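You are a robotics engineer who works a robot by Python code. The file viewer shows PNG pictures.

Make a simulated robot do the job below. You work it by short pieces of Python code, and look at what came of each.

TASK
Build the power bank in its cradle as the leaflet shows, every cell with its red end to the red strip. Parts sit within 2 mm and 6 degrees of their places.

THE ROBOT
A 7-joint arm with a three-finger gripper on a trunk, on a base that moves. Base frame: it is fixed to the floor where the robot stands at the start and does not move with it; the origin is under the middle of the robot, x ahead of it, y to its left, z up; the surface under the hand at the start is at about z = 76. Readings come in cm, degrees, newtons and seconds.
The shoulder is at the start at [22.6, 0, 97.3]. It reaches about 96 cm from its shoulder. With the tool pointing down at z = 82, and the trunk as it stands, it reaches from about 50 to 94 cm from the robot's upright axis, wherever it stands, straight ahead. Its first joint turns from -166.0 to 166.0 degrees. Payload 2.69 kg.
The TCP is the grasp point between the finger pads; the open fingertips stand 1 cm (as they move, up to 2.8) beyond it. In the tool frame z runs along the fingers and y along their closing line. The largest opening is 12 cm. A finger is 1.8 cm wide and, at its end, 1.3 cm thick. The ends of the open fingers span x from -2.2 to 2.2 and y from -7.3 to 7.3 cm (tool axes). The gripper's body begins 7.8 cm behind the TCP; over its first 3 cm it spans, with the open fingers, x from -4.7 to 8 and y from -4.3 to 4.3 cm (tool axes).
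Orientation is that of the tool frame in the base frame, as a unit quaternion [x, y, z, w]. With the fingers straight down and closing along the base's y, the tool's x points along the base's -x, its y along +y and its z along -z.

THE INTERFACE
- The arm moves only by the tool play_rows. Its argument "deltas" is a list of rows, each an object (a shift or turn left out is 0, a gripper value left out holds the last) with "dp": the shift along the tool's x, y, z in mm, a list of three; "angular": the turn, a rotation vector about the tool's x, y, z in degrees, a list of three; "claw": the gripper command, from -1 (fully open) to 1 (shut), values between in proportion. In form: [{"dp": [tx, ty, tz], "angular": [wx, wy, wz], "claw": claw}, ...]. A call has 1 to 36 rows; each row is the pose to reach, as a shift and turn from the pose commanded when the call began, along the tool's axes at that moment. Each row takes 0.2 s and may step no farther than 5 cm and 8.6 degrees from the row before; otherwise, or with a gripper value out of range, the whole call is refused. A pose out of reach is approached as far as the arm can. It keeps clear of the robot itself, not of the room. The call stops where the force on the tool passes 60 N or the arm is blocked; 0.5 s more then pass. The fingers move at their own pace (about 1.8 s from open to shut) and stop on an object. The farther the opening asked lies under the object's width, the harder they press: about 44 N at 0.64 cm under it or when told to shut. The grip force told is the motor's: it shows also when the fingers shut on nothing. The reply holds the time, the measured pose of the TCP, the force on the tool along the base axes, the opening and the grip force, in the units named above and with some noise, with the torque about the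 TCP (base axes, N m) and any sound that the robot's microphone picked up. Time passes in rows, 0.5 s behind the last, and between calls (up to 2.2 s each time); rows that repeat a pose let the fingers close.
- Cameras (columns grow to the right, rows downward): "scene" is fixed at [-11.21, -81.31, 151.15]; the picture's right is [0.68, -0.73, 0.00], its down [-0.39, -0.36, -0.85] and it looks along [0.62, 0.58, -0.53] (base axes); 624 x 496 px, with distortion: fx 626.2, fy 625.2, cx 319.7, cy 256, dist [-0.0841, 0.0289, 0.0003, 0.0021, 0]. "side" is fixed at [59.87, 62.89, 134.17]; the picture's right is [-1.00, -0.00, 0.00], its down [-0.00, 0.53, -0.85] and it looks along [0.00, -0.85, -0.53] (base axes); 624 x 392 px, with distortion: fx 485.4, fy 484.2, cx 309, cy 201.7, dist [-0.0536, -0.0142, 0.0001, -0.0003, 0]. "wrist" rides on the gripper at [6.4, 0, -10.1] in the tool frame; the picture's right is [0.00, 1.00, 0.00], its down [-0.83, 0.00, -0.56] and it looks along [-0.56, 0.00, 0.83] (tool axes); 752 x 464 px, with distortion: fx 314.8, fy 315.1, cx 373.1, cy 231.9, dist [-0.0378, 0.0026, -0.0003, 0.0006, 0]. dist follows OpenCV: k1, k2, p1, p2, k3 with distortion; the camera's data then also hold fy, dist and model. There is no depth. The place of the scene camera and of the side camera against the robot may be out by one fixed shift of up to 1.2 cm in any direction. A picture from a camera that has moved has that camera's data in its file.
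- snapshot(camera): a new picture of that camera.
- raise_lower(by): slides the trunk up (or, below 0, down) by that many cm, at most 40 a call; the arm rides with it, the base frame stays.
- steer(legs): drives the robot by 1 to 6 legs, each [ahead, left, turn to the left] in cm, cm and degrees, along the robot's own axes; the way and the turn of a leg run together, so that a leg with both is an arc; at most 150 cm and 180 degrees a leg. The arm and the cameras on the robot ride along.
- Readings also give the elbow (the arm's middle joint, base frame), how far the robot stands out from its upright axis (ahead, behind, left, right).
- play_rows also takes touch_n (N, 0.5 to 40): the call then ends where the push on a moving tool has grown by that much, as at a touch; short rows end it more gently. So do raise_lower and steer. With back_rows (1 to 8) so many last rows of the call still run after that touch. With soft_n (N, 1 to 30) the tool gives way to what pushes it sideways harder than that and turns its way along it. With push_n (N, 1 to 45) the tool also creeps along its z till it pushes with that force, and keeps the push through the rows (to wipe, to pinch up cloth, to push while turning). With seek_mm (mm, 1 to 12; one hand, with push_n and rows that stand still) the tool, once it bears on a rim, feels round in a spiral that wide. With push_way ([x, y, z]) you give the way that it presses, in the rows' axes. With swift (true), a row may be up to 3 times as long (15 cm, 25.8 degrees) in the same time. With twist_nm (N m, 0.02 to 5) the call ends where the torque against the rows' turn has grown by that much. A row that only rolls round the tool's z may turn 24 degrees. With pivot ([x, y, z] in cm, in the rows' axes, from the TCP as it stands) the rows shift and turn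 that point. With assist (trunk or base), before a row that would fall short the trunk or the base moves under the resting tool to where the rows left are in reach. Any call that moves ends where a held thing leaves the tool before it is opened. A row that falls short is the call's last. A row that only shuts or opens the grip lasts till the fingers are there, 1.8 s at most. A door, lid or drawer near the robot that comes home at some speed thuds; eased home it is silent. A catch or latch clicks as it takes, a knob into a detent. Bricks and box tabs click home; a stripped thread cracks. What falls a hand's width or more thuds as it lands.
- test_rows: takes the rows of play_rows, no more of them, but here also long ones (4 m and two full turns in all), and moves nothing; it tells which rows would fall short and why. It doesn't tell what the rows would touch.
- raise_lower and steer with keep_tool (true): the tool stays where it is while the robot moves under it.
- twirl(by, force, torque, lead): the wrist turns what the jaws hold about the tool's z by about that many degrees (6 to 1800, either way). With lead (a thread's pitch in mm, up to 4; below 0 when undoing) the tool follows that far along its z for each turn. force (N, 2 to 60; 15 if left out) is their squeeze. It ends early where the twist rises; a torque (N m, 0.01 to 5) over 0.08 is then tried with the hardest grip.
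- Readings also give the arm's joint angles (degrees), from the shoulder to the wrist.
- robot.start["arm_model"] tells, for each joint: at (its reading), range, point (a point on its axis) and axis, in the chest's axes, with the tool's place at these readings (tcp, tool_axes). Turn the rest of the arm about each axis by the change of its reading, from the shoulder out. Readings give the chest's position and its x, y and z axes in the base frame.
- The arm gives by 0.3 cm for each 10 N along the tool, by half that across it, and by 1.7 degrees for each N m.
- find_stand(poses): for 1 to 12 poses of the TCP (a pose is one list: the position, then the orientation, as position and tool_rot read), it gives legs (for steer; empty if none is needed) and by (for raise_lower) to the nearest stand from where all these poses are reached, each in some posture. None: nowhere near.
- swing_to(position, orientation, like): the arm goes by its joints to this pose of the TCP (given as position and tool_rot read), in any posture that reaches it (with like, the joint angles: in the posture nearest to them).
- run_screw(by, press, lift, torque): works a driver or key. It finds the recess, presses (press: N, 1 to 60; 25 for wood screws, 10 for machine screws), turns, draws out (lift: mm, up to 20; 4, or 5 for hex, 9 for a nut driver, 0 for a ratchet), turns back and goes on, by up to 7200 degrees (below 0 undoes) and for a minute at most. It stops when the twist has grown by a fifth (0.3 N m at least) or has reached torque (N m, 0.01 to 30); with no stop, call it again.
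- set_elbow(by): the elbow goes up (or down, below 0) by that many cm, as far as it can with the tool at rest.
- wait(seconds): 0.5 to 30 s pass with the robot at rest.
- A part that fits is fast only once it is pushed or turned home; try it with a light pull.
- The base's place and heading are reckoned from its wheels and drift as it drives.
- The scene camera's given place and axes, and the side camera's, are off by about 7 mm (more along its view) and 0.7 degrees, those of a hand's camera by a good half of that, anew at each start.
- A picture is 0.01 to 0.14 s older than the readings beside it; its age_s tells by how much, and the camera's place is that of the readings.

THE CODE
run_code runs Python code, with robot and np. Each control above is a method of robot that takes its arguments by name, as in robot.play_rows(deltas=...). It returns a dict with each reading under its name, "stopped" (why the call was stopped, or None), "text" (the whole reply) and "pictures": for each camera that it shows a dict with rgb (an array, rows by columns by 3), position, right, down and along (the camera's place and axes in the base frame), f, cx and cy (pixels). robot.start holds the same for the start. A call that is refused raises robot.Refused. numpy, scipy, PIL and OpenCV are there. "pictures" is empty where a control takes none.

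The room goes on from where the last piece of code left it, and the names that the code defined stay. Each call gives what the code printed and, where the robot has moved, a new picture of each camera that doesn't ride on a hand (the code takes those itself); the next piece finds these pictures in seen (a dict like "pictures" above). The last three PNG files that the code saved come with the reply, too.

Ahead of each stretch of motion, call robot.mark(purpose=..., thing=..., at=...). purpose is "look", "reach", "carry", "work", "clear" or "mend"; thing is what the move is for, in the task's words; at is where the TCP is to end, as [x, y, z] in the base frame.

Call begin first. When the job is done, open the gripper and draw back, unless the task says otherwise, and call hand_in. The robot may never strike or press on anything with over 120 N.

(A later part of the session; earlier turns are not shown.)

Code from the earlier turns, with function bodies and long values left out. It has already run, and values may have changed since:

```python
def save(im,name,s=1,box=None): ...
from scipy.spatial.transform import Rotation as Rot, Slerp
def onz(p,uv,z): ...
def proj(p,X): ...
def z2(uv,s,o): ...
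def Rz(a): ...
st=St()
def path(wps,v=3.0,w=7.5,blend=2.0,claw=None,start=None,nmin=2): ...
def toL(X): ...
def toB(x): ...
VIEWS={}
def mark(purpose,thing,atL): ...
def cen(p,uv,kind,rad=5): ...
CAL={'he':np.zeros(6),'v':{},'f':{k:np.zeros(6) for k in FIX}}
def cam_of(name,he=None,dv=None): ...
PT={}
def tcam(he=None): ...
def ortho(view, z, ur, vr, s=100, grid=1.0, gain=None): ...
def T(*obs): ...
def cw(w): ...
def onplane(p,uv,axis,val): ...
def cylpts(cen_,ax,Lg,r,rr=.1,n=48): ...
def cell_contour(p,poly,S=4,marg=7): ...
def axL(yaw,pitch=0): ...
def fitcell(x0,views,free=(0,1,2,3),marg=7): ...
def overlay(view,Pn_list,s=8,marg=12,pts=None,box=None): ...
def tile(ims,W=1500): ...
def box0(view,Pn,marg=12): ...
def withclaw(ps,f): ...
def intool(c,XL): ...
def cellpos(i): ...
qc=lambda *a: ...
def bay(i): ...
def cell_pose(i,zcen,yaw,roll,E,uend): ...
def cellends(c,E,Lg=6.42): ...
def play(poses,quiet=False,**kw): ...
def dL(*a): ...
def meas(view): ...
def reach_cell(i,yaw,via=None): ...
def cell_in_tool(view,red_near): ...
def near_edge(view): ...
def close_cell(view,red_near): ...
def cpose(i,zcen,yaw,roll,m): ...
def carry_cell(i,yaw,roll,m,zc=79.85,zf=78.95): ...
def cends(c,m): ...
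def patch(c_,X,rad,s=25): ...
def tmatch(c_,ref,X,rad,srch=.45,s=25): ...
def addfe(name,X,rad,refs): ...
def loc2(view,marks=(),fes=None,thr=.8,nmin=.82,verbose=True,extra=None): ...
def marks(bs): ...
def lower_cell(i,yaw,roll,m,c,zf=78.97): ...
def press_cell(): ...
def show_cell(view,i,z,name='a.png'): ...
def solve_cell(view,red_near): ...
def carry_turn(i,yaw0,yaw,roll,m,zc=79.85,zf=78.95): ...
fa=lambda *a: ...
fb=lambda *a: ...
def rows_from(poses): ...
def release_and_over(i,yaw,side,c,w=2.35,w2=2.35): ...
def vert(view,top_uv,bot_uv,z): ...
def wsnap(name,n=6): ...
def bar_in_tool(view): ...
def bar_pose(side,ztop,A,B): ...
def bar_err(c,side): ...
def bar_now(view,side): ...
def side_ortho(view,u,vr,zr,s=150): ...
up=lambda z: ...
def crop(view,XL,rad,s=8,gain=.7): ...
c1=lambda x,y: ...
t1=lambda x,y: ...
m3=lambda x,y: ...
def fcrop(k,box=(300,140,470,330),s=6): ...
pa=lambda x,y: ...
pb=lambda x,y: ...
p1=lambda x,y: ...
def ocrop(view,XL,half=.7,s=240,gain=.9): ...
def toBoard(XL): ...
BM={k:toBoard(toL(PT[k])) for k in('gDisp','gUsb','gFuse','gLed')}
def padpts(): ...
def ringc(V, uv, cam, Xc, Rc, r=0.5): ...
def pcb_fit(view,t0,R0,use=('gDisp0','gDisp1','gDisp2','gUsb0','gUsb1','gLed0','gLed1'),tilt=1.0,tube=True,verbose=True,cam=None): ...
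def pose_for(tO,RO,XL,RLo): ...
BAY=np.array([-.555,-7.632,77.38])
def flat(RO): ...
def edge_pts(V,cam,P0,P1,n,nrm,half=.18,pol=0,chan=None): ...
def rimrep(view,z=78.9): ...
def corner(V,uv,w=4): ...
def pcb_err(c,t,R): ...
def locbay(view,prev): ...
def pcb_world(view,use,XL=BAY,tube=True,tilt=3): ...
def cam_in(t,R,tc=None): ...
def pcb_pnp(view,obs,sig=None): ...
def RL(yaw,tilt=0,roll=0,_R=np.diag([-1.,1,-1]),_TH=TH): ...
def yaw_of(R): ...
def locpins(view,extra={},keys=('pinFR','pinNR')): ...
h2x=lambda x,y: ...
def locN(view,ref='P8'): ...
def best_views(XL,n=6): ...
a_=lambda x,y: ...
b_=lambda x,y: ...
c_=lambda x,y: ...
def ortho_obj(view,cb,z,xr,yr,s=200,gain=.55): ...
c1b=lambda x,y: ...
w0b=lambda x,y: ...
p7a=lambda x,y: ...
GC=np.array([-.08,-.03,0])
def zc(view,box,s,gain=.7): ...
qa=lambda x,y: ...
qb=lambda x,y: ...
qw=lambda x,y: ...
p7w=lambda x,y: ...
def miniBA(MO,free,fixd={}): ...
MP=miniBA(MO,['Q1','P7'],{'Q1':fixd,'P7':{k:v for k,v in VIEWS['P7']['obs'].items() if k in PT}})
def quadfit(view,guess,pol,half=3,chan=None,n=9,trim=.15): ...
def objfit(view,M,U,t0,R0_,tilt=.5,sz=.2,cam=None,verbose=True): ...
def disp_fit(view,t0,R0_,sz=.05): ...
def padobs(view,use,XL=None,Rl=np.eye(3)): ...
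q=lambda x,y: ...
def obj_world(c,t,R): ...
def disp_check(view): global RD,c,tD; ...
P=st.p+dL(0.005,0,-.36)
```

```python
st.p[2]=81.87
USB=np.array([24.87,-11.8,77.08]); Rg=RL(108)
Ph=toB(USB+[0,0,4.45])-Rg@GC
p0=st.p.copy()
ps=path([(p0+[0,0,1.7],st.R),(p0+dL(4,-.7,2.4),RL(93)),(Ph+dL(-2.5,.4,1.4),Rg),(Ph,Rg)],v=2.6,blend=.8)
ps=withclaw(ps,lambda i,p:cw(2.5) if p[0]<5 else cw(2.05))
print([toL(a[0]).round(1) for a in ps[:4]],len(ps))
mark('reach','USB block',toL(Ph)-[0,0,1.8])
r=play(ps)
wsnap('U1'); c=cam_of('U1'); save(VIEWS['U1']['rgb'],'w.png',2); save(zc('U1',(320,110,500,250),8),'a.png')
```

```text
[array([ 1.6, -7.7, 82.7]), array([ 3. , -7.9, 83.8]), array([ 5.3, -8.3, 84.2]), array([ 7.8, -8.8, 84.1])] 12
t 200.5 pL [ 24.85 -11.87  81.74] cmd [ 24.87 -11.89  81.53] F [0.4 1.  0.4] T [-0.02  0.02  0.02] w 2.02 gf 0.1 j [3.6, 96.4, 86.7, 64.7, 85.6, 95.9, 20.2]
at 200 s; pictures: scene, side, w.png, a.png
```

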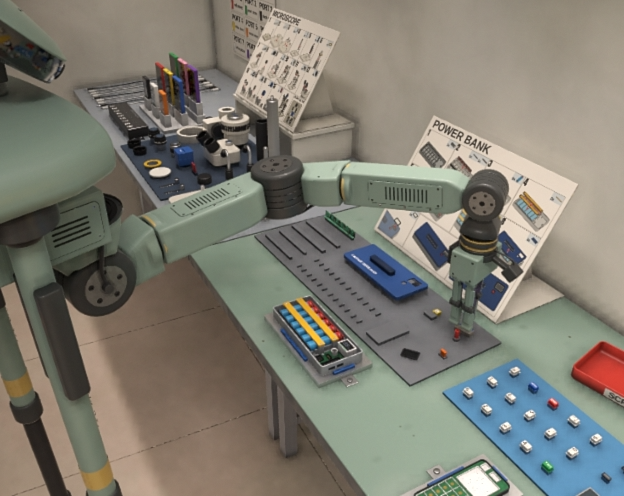

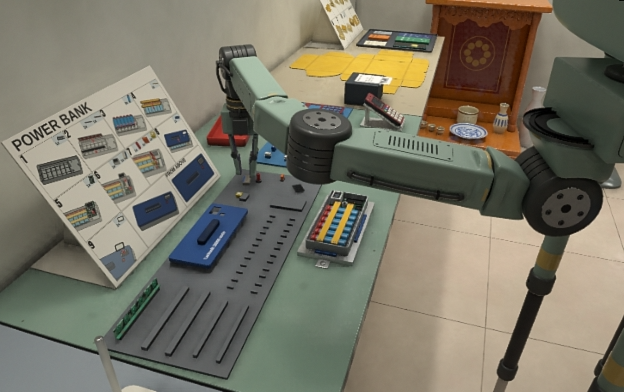

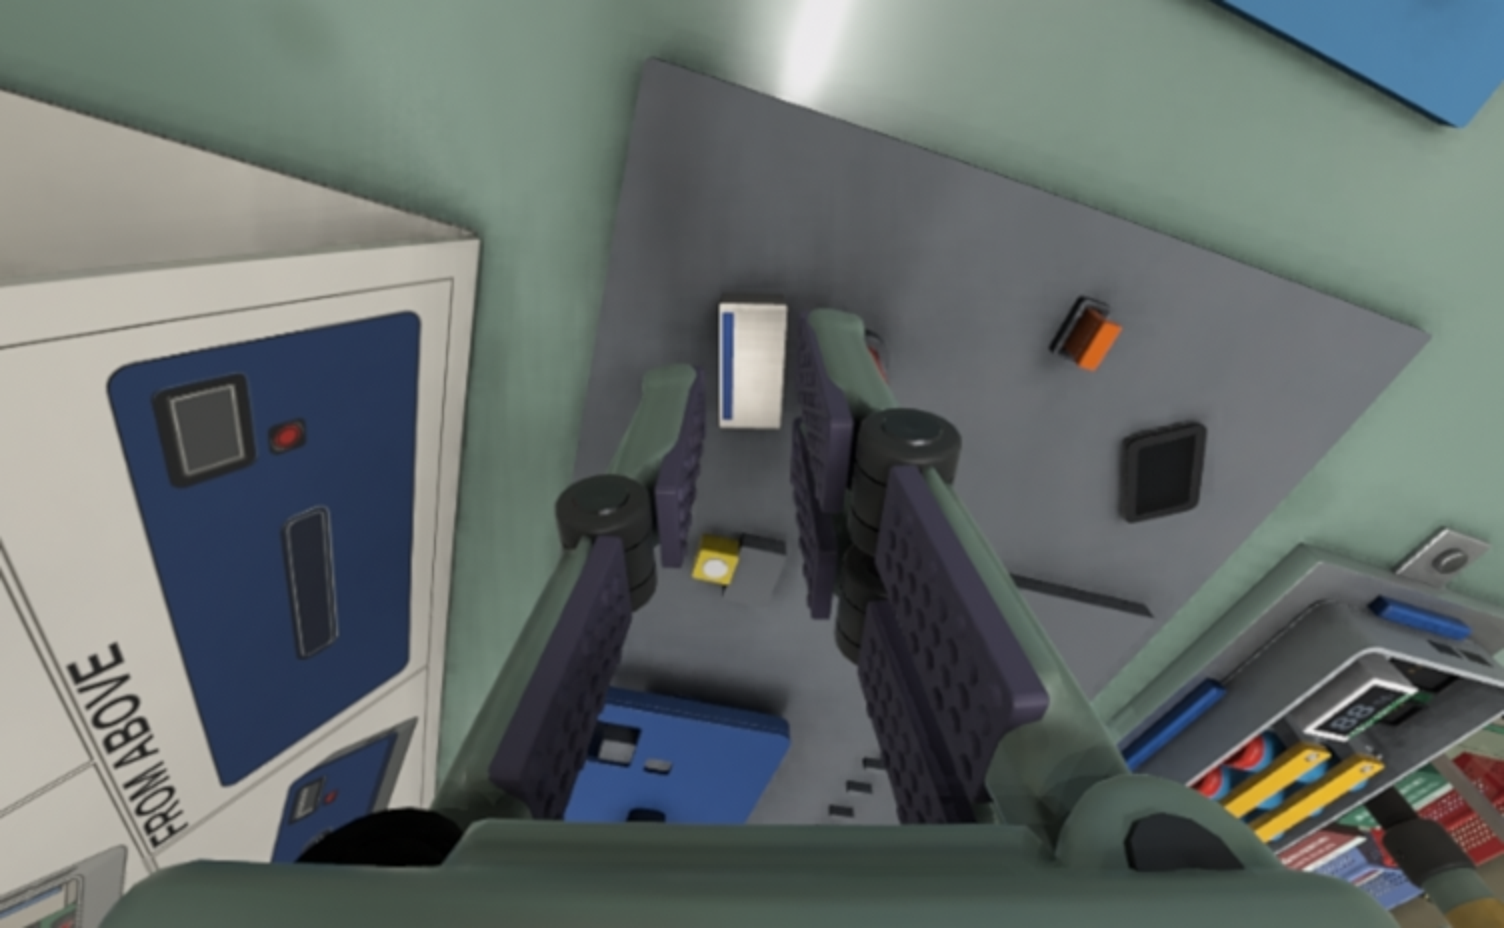

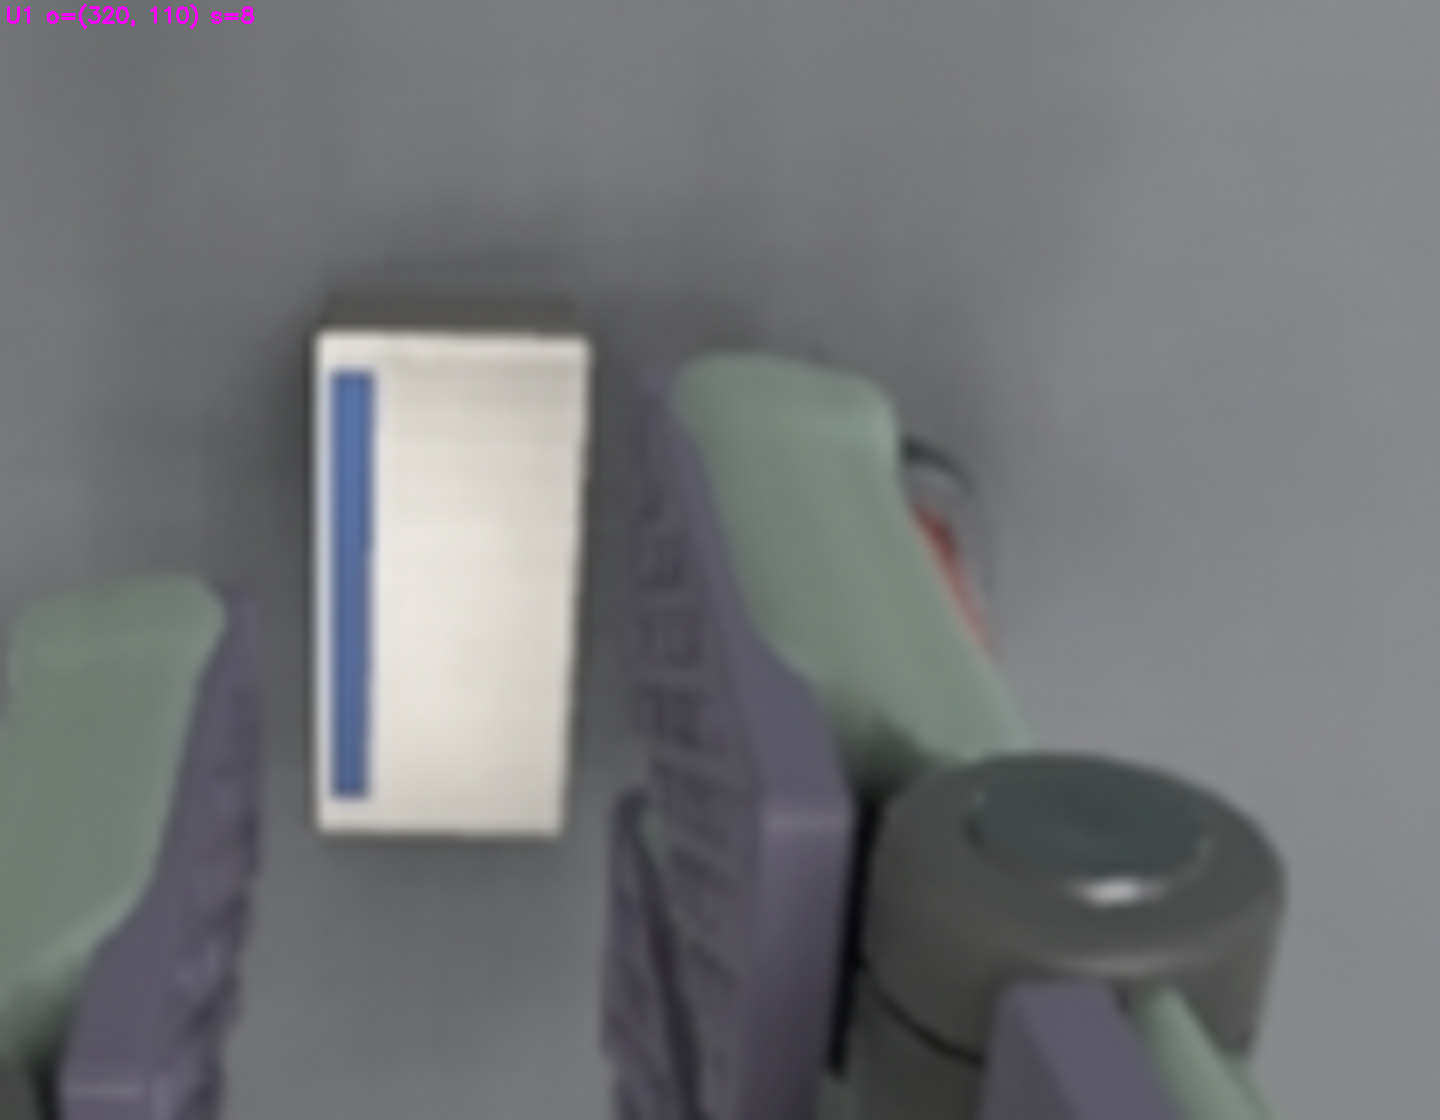

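```python
V=VIEWS['U1']
Q=quadfit('U1',[z2(p,8,(320,110)) for p in((316,330),(592,337),(562,837),(316,833))],-1,2)
for k in MP: PT['m_'+k]=toB(MP[k])
ex={'m_lens':cen(V,h2x(716,568),'light',6),'m_uNL':Q[2],'bolt-':h2x(1451,560),'n3':h2x(1431,334)}
Qw=quadfit('U1',proj(c,np.array([PT['m_w%d'%i] for i in(1,2,3,4)])),1,3); ex.update({'m_w%d'%(i+1):Qw[i] for i in range(4)})
c=loc2('U1',[],['spot'],extra=ex,thr=1.2)
for k,uv in ex.items(): print(k,(proj(c,PT[k])-uv).round(1),end='; ')
print(); u1=lambda i:('U1',Q[i])
print(T(u1(0),c1b(1010,1075)),T(u1(1),c1b(880,932)),T(u1(2),c1b(1288,865),('P1',h2x(216,70)),qb(237,140)),T(u1(3),c1b(1420,1010),('P1',h2x(147,93))))
zt=77.08; Xs=np.array([intool(c,toL(onz(c,uv,zt))) for uv in Q]); print(Xs.round(3),Xs.mean(0).round(3))
print('button',intool(c,MP['btn']).round(2))
print(toL(c['tp']))
```

```text
loc U1 m_lens m_uNL bolt- m_w1 m_w2 | d [-0.    0.14 -0.05] max 0.3 rel [ 25.452 -13.798  81.567] err [0.02 0.04 0.04] rot [0.26 0.15 0.18]
m_lens [-0.2 -0.1]; m_uNL [0.2 0.1]; bolt- [-0. -0.]; n3 [-0.7  4.2]; m_w1 [0.2 0.2]; m_w2 [-0.3 -0. ]; m_w3 [ 0.2 -3.5]; m_w4 [ 0.2 -3.2]; 
(array([ 26.16, -13.21,  77.14]), np.float64(0.3)) (array([ 24.6 , -13.66,  77.06]), np.float64(0.5)) (array([ 23.55, -10.43,  77.06]), np.float64(0.9)) (array([25.12, -9.96, 77.11]), np.float64(0.4))
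[[ 1.708 -0.777  4.477]
 [ 1.678  0.849  4.479]
 [-1.731  0.808  4.496]
 [-1.721 -0.825  4.495]] [-0.017  0.014  4.487]
button [0.1  2.87 3.23]
[ 24.882 -11.848  81.567]
at 200 s; pictures: none, as the robot has not moved
```

```python
P=st.p+st.R@np.array([.06,.03,1.9]); Rg=st.R@Rz(.7)
r=play(path([(P,Rg)],v=.5),touch_n=3)
wsnap('U2')
USBM=np.array([[1.7,-.81,0],[1.7,.81,0],[-1.7,.81,0],[-1.7,-.81,0]])  # block frame: x along u, blue stripe at -y
RU0=np.diag([1.,1,1])
def usb_fit(view,t0,R0_,sz=.03):
    U=quadfit(view,proj(tcam(),t0+USBM@R0_.T),-1,3); U=quadfit(view,U,-1,1.5); return objfit(view,USBM,U,t0,R0_,sz=sz),U
(tU,RU),U=usb_fit('U2',np.array([-.08,-.02,2.58]),np.diag([-1.,1,-1]),sz=.1)
print(np.array([onplane(tcam(),uv,2,tU[2]) for uv in U]).round(3))
save(zc('U2',(320,125,500,255),8),'a.png')
```

```text
t 201.9 pL [ 24.81 -11.79  79.79] cmd [ 24.86 -11.95  79.63] F [-0.7 -1.2  0.3] T [-0.01 -0.01 -0.05] w 2.02 gf 0.0 j [3.3, 95.0, 87.6, 65.7, 86.5, 94.5, 20.8]
fit U2 t [ 0.047 -0.012  2.545] drot [ 0.26  0.22 -0.06] res [0.1 0.1 0.1 0.1]
[[-1.657 -0.821  2.545]
 [-1.638  0.798  2.545]
 [ 1.747  0.803  2.545]
 [ 1.739 -0.828  2.545]]
at 202 s; pictures: scene, side, a.png
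```

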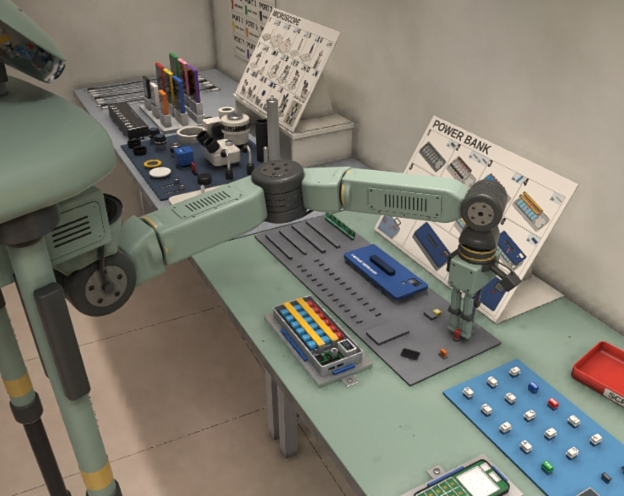

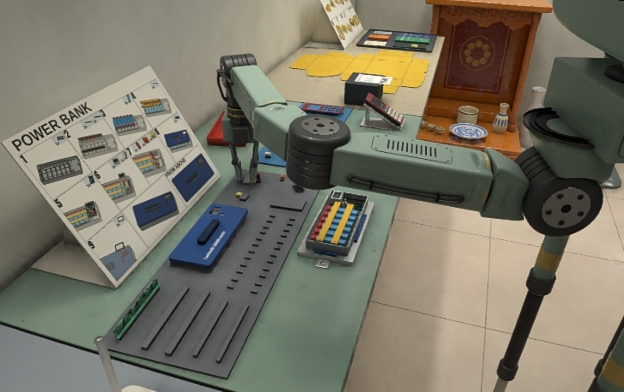

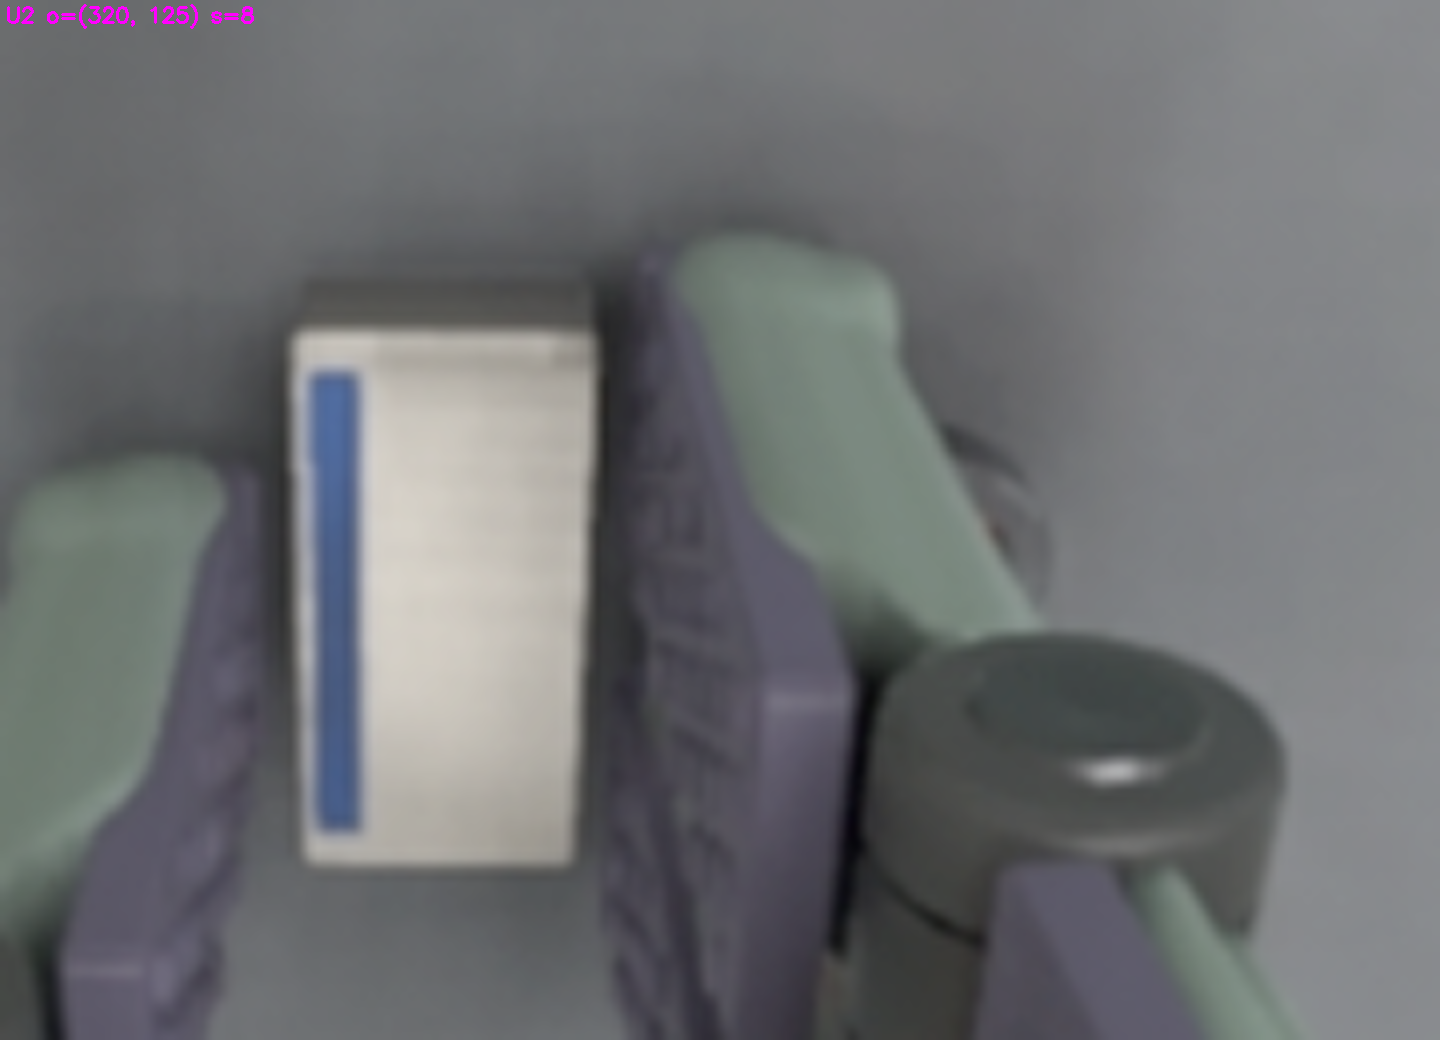

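```python
r=play([(st.p,st.R,cw(1.27))])
wsnap('U3'); (tU,RU),U=usb_fit('U3',np.array([.05,-.02,2.56]),np.diag([-1.,1,-1]),sz=.03)
print(np.array([onplane(tcam(),uv,2,tU[2]) for uv in U]).round(3))
assert 1.45<r['gripper_width']<1.8
SU=BAY+BM['gUsb']*[1,1,0]; print(SU)
Ph,Rh=pose_for(tU,flat(RU),[SU[0],SU[1]+.03,80.0],np.eye(3)); print(toL(Ph),yaw_of(Rh))
mark('carry','USB block',toL(Ph)-[0,0,.6])
p0=st.p.copy()
ps=path([(p0+[0,0,3.2],st.R),(p0+dL(-3,.3,4.9),RL(98)),(Ph+dL(2.5,-.3,1.7),RL(6)),(Ph+[0,0,1.1],Rh),(Ph,Rh)],v=2.2,blend=.8)
print([toL(a[0]).round(1) for a in ps[:3]+ps[-4:]],len(ps))
r=play(ps)
wsnap('U4'); save(VIEWS['U4']['rgb'],'w.png',2); save(zc('U4',(290,100,500,290),7),'a.png')
```

```text
t 202.7 pL [ 24.81 -11.79  79.8 ] cmd [ 24.86 -11.95  79.63] F [ 0.3 -0.6  1.2] T [ 0.   -0.01 -0.02] w 1.61 gf 17.5 j [3.2, 95.0, 87.6, 65.7, 86.5, 94.5, 20.8]
   > mean force: [0.11, -0.12, 0.12]
fit U3 t [ 0.037 -0.031  2.568] drot [ 0.32 -0.04 -0.17] res [0.2 0.1 0.2 0.3]
[[-1.672 -0.848  2.568]
 [-1.654  0.789  2.568]
 [ 1.746  0.766  2.568]
 [ 1.727 -0.834  2.568]]
[-1.955 -8.78  77.38 ]
[-1.918 -8.719 82.568] 359.8336532358433
[array([ 24.9, -12. ,  80.3]), array([ 24.8, -11.9,  82.3]), array([ 23.5, -11.8,  83.6]), array([ 1.5, -9.1, 84.3]), array([-0.4, -8.9, 84. ]), array([-1.9, -8.7, 83.2]), array([-1.9, -8.7, 82.6])] 19
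t 206.9 pL [-1.95 -8.65 82.77] cmd [-1.92 -8.72 82.57] F [-0.4 -0.5 -0.1] T [ 0.02 -0.   -0.03] w 1.61 gf 16.7 j [-18.2, 95.0, 77.5, 125.5, 78.5, 97.3, 88.7]
at 207 s; pictures: scene, side, w.png, a.png
```

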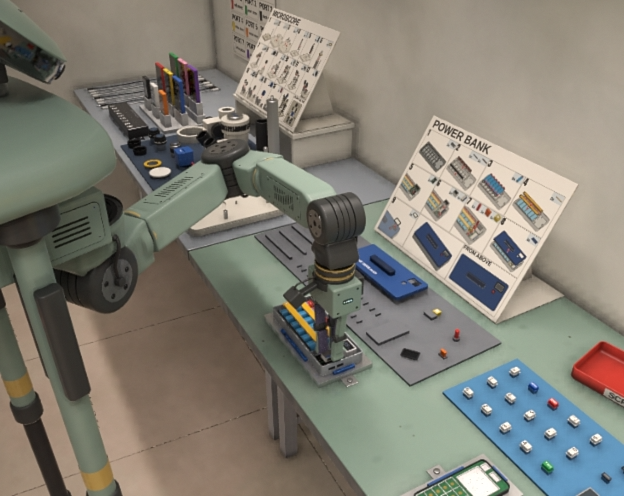

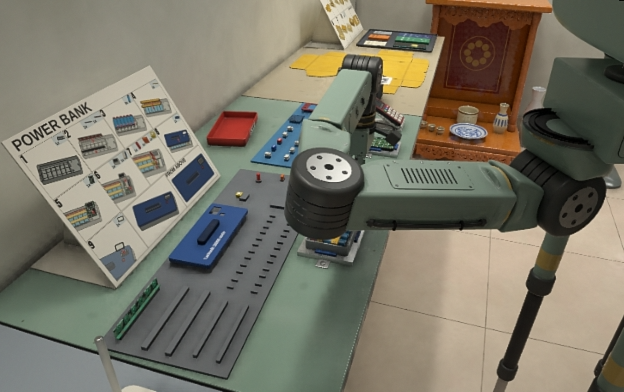

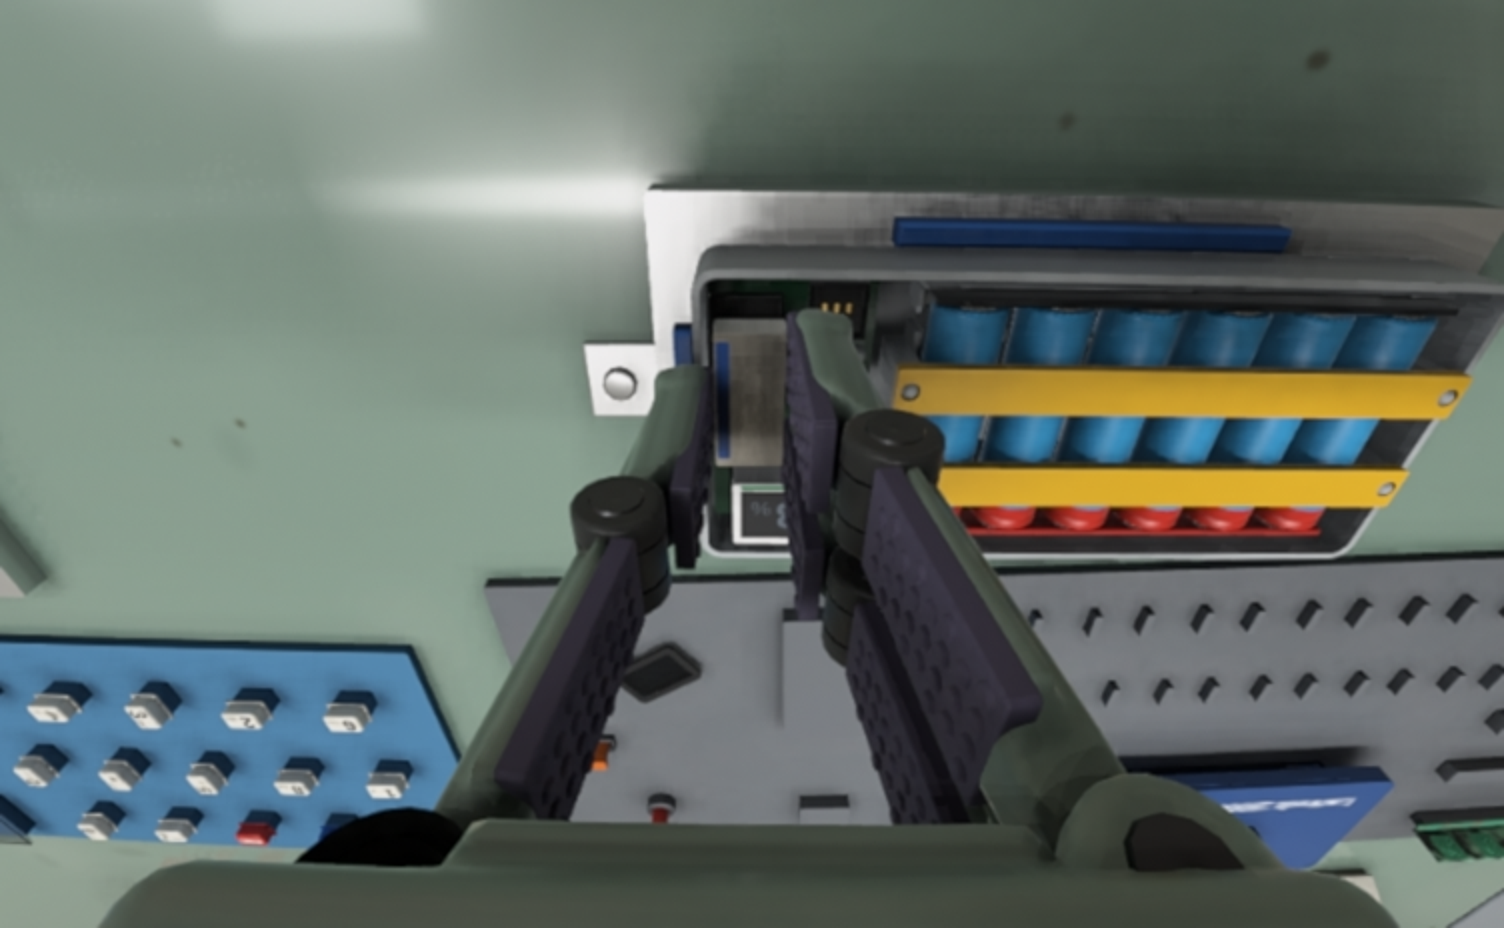

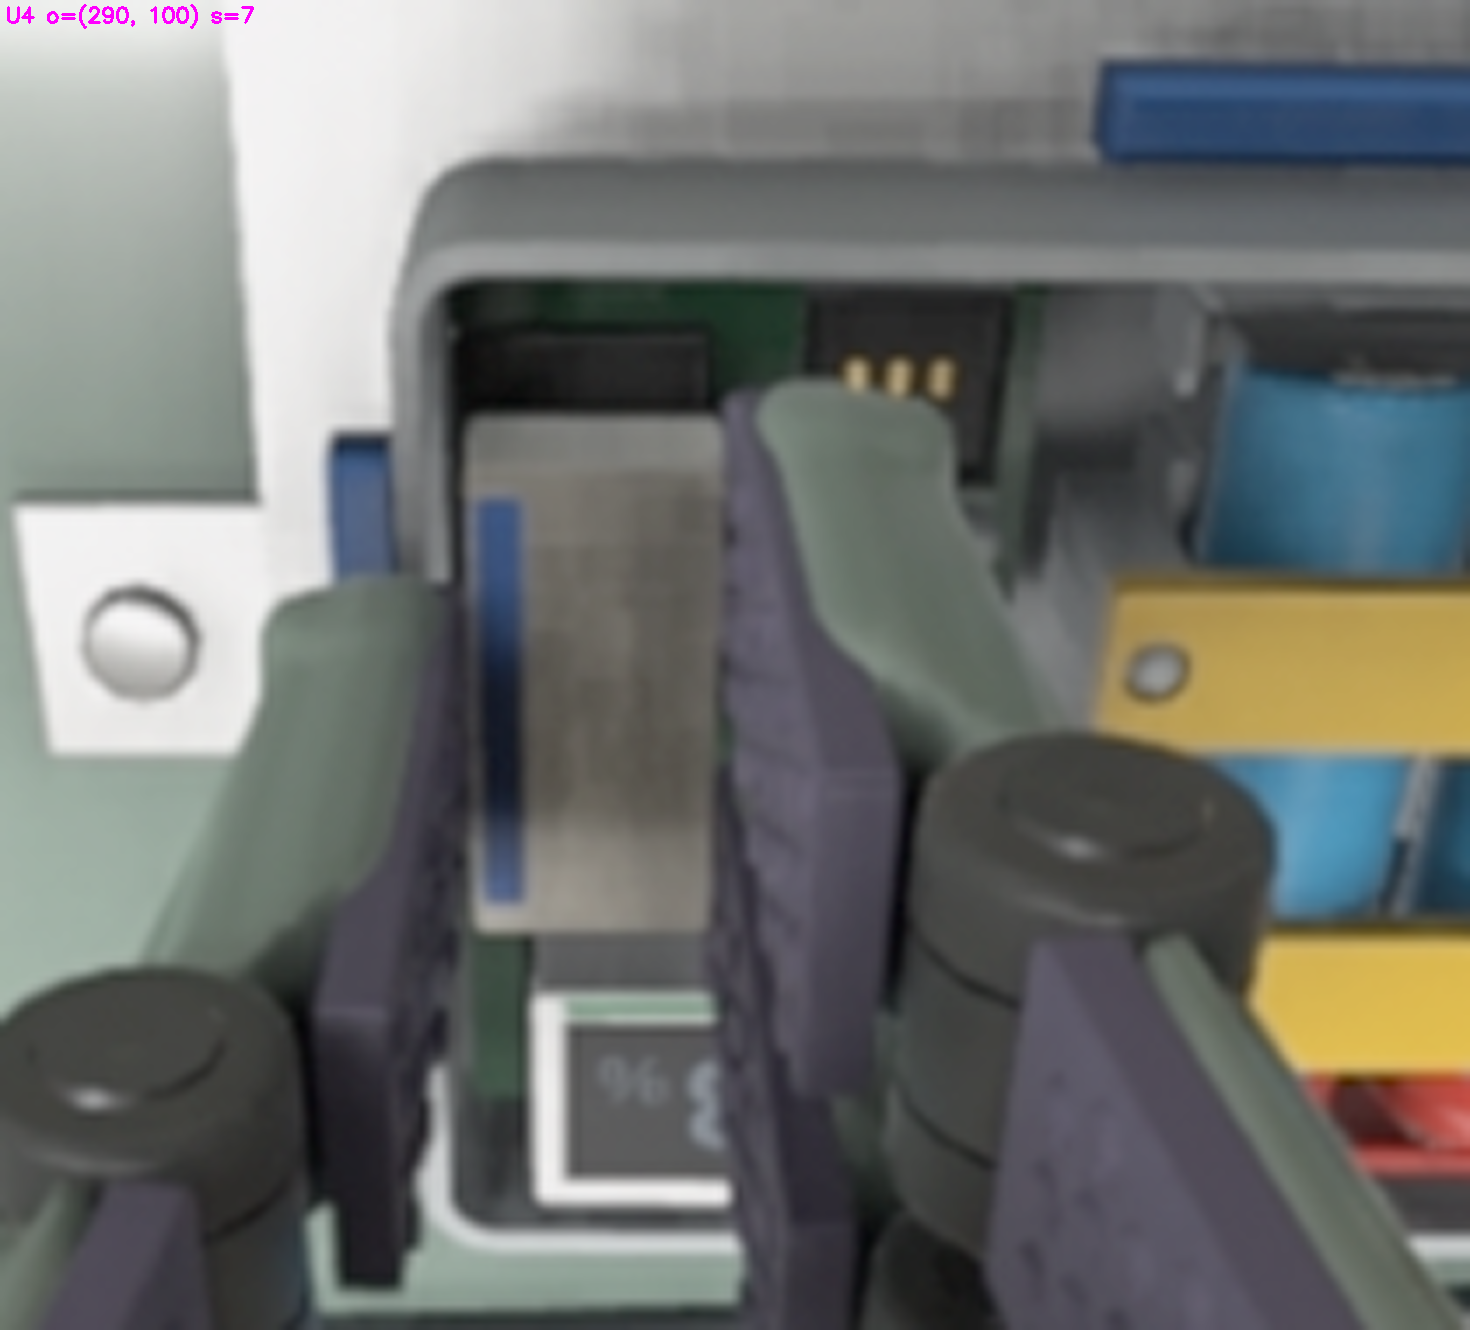

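```python
V=VIEWS['U4']
ex={'pinNR':h2x(910.5,391.5),'pinNL':h2x(1447.5,397.5),'pinFL':h2x(1386,488),'bolt-':h2x(620.5,384),'plate4':corner(V,h2x(645,190)),'spot':cen(V,h2x(1318,60),'dark',9),'spot2':cen(V,h2x(1067,121),'dark',6)}
c=loc2('U4',[],['spot'],extra=ex,thr=1.2)
for k,uv in ex.items(): print(k,(proj(c,PT[k])-uv).round(1),end='; ')
def rim0(view,z=78.9):
    cc=cam_of(view); V=VIEWS[view]; o={}
    for n,(a,b,nr,pol) in dict(endIn=([-4.0,-9.83,z],[-3.1,-9.83,z],[0,1.,0],-1),endIn2=([2.0,-9.83,z],[2.8,-9.83,z],[0,1.,0],-1),nearIn=([-4.55,-9.2,z],[-4.55,-5.5,z],[1.,0,0],-1),farIn=([3.4,-9.2,z],[3.4,-8,z],[1.,0,0],1)).items():
        e=edge_pts(V,cc,a,b,5,nr,half=.14,pol=pol); o[n]=np.array([X@nr+t for X,t,g in e]).round(2).tolist()
    return o
print(); print(rim0('U4'))
o=padobs('U4',('gLed0','gLed1','gLed2')); M=padpts()
for k,uv in o.items(): print(k,(toL(onz(c,uv,BAY[2]+M[k][2]))-BAY-M[k]).round(3)[:2],end=' ')
tU=np.array([.047,-.031,2.545]); X,Rl=obj_world(c,tU,flat(RU)); print('\nblock',X.round(3),Rot.from_matrix(Rl).as_rotvec(degrees=True).round(2))
def chan_blue(view): im=VIEWS[view]['rgb'].astype(float); return im[...,2]-im[...,0]
for k in('U3','U4'):
    Qb=quadfit(k,proj(tcam(),tU+np.array([[1.45,-.71,0],[1.45,-.45,0],[-1.45,-.45,0],[-1.45,-.71,0]])@flat(RU).T),-1,2,chan=chan_blue(k),trim=.25); print(k,Qb.round(2).tolist())
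save(ortho('U4',77.71,(-4.8,-2.6),(-10.2,-5.5),s=250,grid=.5,gain=.45),'a.png')
save(ortho('Q7',77.71,(-4.8,-1.4),(-10.2,-5.5),s=250,grid=.5,gain=.45),'b.png')
```

```text
loc U4 spot pinNR pinNL pinFL bolt- plate4 spot2 | d [ 0.11 -0.03 -0.02] max 1.0 rel [ -1.467 -10.669  82.601] err [-0.12 -0.    0.03] rot [ 0.05  0.15 -0.01]
pinNR [-0.  -0.3]; pinNL [-0.3 -0.5]; pinFL [-0.3  0. ]; bolt- [0.2 0. ]; plate4 [-0.7  0.7]; spot [1.  0.4]; spot2 [ 0.2 -0.2]; 
{'endIn': [-9.88, -9.74, -9.74, -9.74, -9.74], 'endIn2': [-9.86, -9.85, -9.86, -9.87, -9.87], 'nearIn': [-4.58, -4.58, -4.57, -4.57, -4.58], 'farIn': [3.34, 3.39, 3.39, 3.39, 3.38]}
gLed0 [-0.009 -0.051] gLed1 [ 0.001 -0.055] gLed2 [-0.045 -0.047] 
block [-2.09  -8.748 80.056] [ 0.05  0.15 -0.01]
U3 [[359.39, 227.99], [364.34, 228.83], [363.57, 170.93], [357.26, 170.8]]
U4 [[359.97, 228.69], [363.74, 228.58], [364.24, 170.94], [357.44, 170.82]]
at 207 s; pictures: a.png, b.png
```

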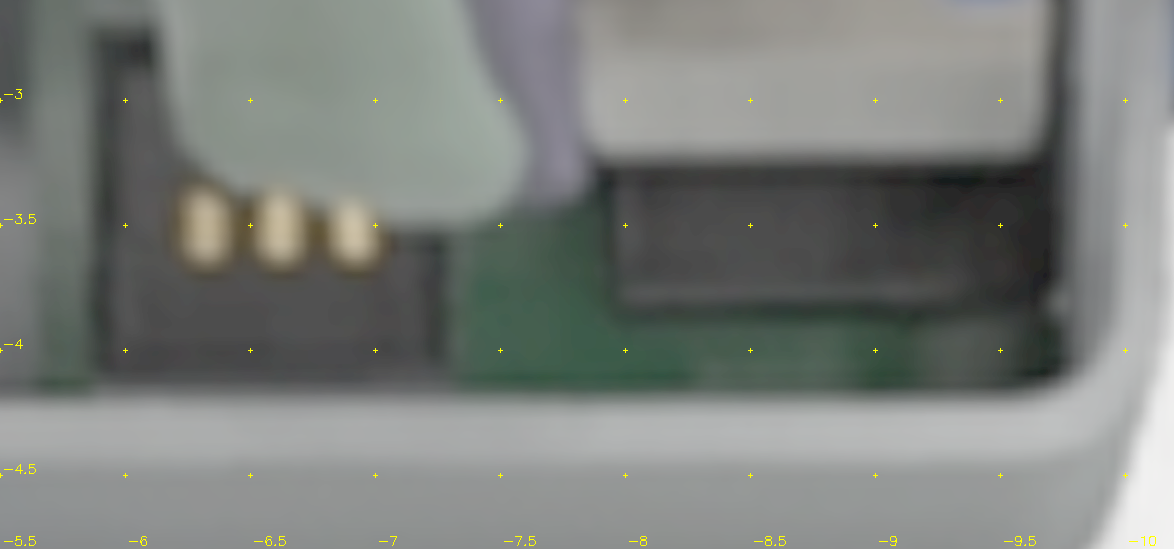

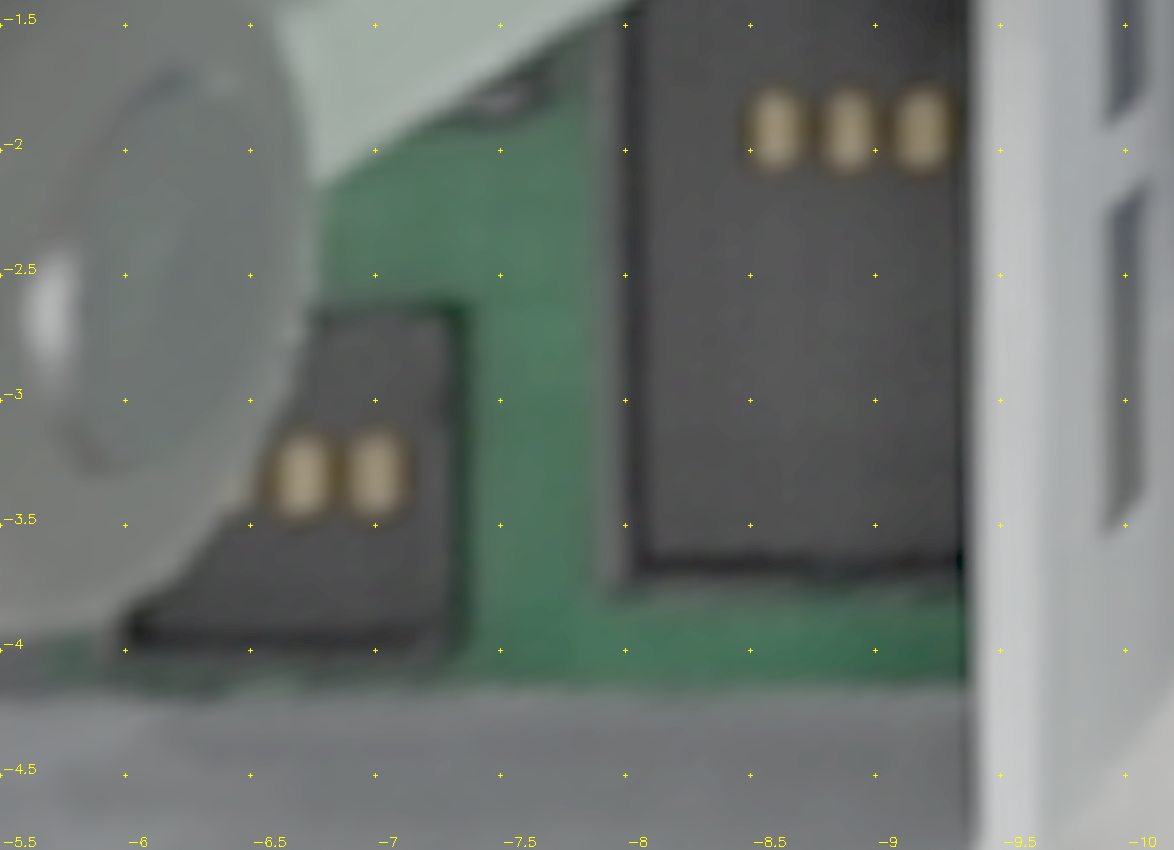

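```python
c_u4=cam_of('U4'); FE0={}
for k,uv,z,rad in (('z1',h2x(910.5,391.5),79.1,.45),('z2',h2x(1447.5,397.5),79.1,.45),('z3',h2x(1386,488),79.1,.45),('z4',h2x(620.5,384),76.08,.7),('z5',ex['plate4'],76.64,.5),('z6',ex['spot'],75.66,.7),('z7',ex['spot2'],75.62,.6),('z8',h2x(895,219),77.1,.45),('z9',h2x(706,278),78.9,.3),('z10',h2x(240,423),75.64,.6)):
    PT[k]=onz(c_u4,uv,z); FE0[k]=(PT[k],rad,'U4')
def locfe(view,FEx,thr=.7,nmin=.8):
    CAL['v'][view]=np.zeros(6); cc=cam_of(view); ex={}
    for k,(X,rad,ref) in FEx.items():
        uv=proj(cc,X)
        if not(12<uv[0]<740 and 12<uv[1]<452): continue
        uv,s_=tmatch(cc,cam_of(ref),X,rad,.45)
        if s_>nmin: ex[k]=uv
    return loc2(view,[],['rimNL2'],extra=ex,thr=thr)
SUt=np.array([-2.0,-8.815,0])
def usb_check(view):
    global c
    wsnap(view); c=locfe(view,FE0); print(rim0(view))
    X,Rl=obj_world(c,tU,flat(RU)); print('block rel',(X+Rl@[0,0,-.4]-SUt).round(3),Rot.from_matrix(Rl).as_rotvec(degrees=True).round(2))
    Qb=quadfit(view,proj(tcam(),tU+np.array([[1.45,-.71,0],[1.45,-.45,0],[-1.45,-.45,0],[-1.45,-.71,0]])@flat(RU).T),-1,2,chan=chan_blue(view),trim=.25); print(Qb.round(2).tolist())
    save(zc(view,(330,120,450,260),10,.5),'a.png')
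P=st.p+dL(.085,-.067,-.57)
r=play(path([(P,st.R)],v=.25),touch_n=3)
usb_check('U5')
```

```text
t 208.0 pL [-1.77 -8.69 82.19] cmd [-1.83 -8.79 82.  ] F [-0.1  0.9 -0.4] T [-0.    0.01 -0.01] w 1.61 gf 16.8 j [-18.2, 94.7, 78.1, 125.5, 79.1, 97.0, 88.8]
loc U5 z1 z3 z4 z5 z7 z8 z9 z10 | d [ 0.05 -0.21  0.13] max 0.6 rel [ -1.35  -10.744  82.119] err [-0.09 -0.01  0.12] rot [0.03 0.11 0.01]
{'endIn': [-9.73, -9.74, -9.74, -9.75, -9.75], 'endIn2': [-9.89, -9.88, -9.89, -9.88, -9.86], 'nearIn': [-4.58, -4.58, -4.58, -4.56, -4.58], 'farIn': [3.34, 3.34, 3.38, 3.38, 3.38]}
block rel [ 0.027 -0.008 79.174] [0.03 0.11 0.01]
[[359.72, 228.81], [363.61, 228.59], [364.48, 170.64], [357.31, 171.02]]
at 208 s; pictures: scene, side, a.png
```

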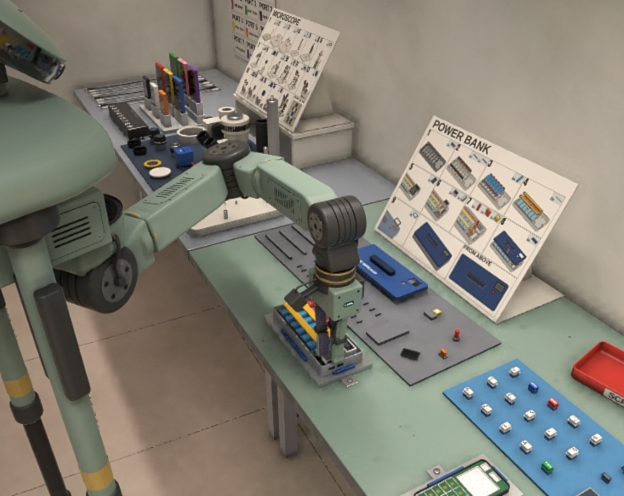

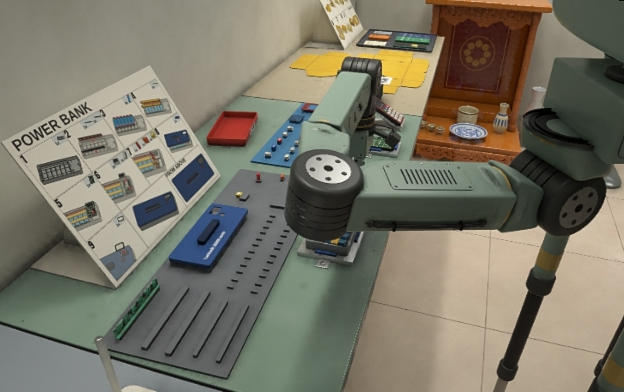

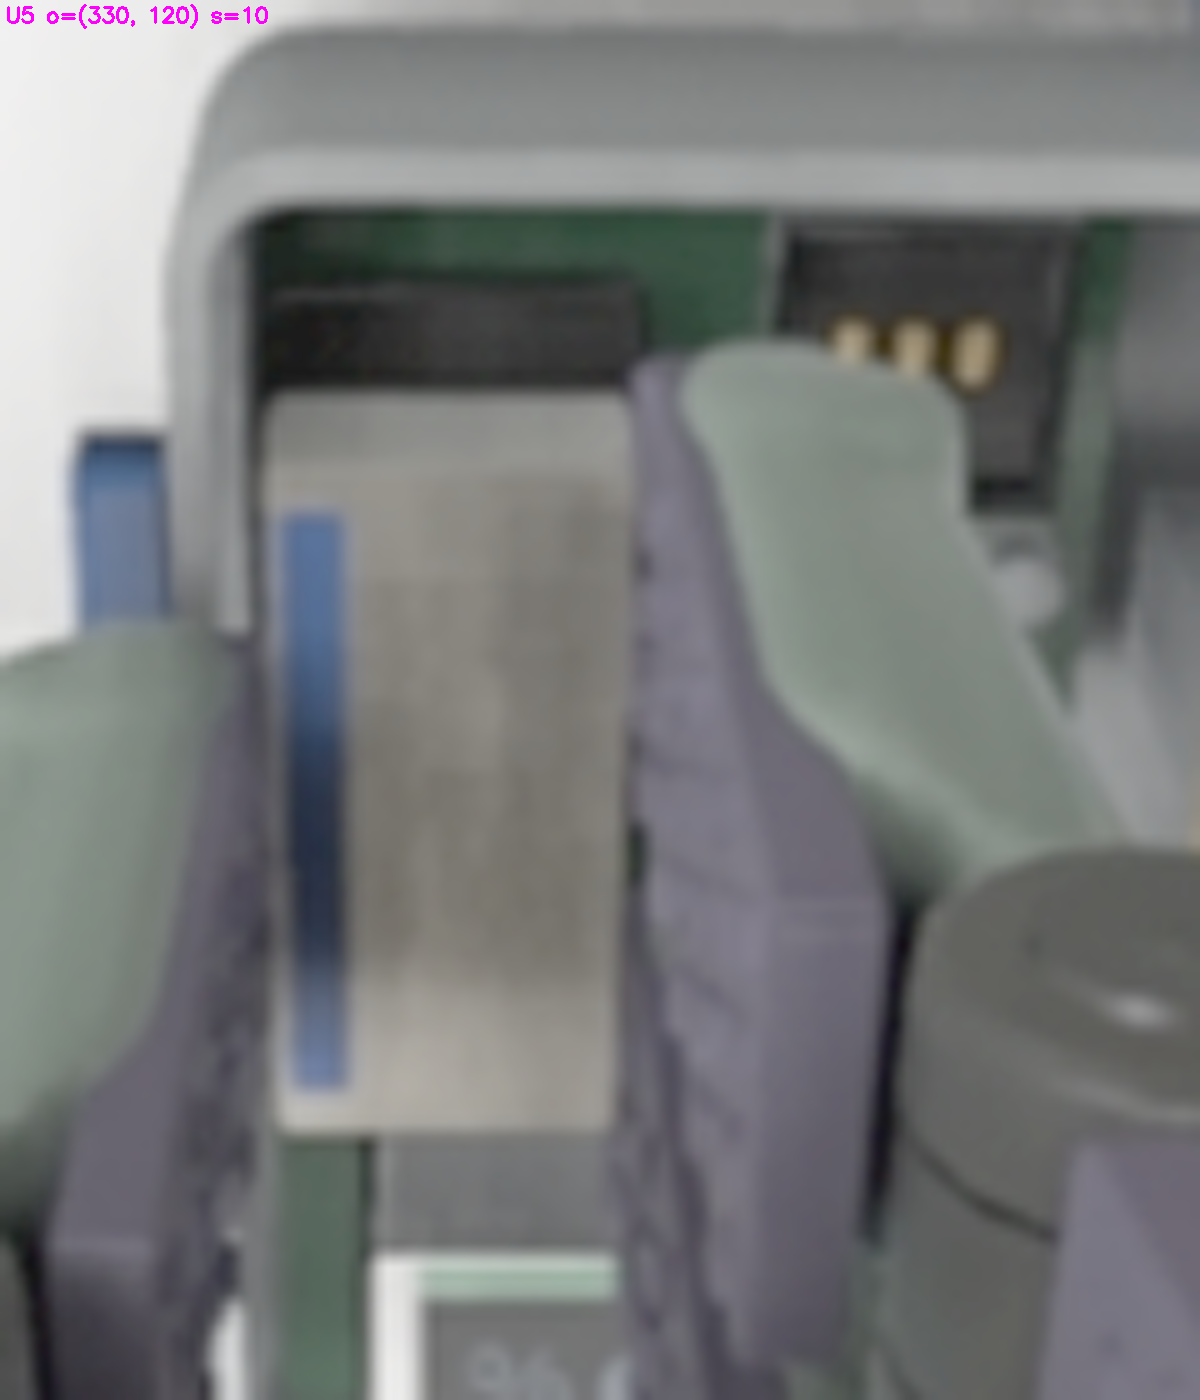

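```python
P=st.p+dL(-.025,.0,-.13)
r=play([(P,st.R,None)])
usb_check('U6')
```

```text
t 208.4 pL [-1.83 -8.85 82.14] cmd [-1.86 -8.79 81.87] F [-0.4 -0.2 -0.1] T [-0.02 -0.05 -0.02] w 1.61 gf 16.8 j [-18.2, 94.6, 78.3, 125.5, 79.3, 96.9, 88.7]
loc U6 z3 z4 z5 z6 z7 z8 z9 z10 | d [ 0.07 -0.16  0.01] max 0.2 rel [ -1.358 -10.738  81.98 ] err [-0.07 -0.    0.11] rot [0.05 0.2  0.06]
{'endIn': [-9.73, -9.73, -9.73, -9.74, -9.74], 'endIn2': [-9.87, -9.88, -9.88, -9.88, -9.88], 'nearIn': [-4.57, -4.58, -4.58, -4.57, -4.59], 'farIn': [3.34, 3.34, 3.38, 3.38, 3.38]}
block rel [ 0.015 -0.001 79.035] [0.05 0.2  0.06]
[[359.69, 228.74], [363.51, 228.82], [364.42, 170.93], [357.58, 170.74]]
at 208 s; pictures: scene, side, a.png
```

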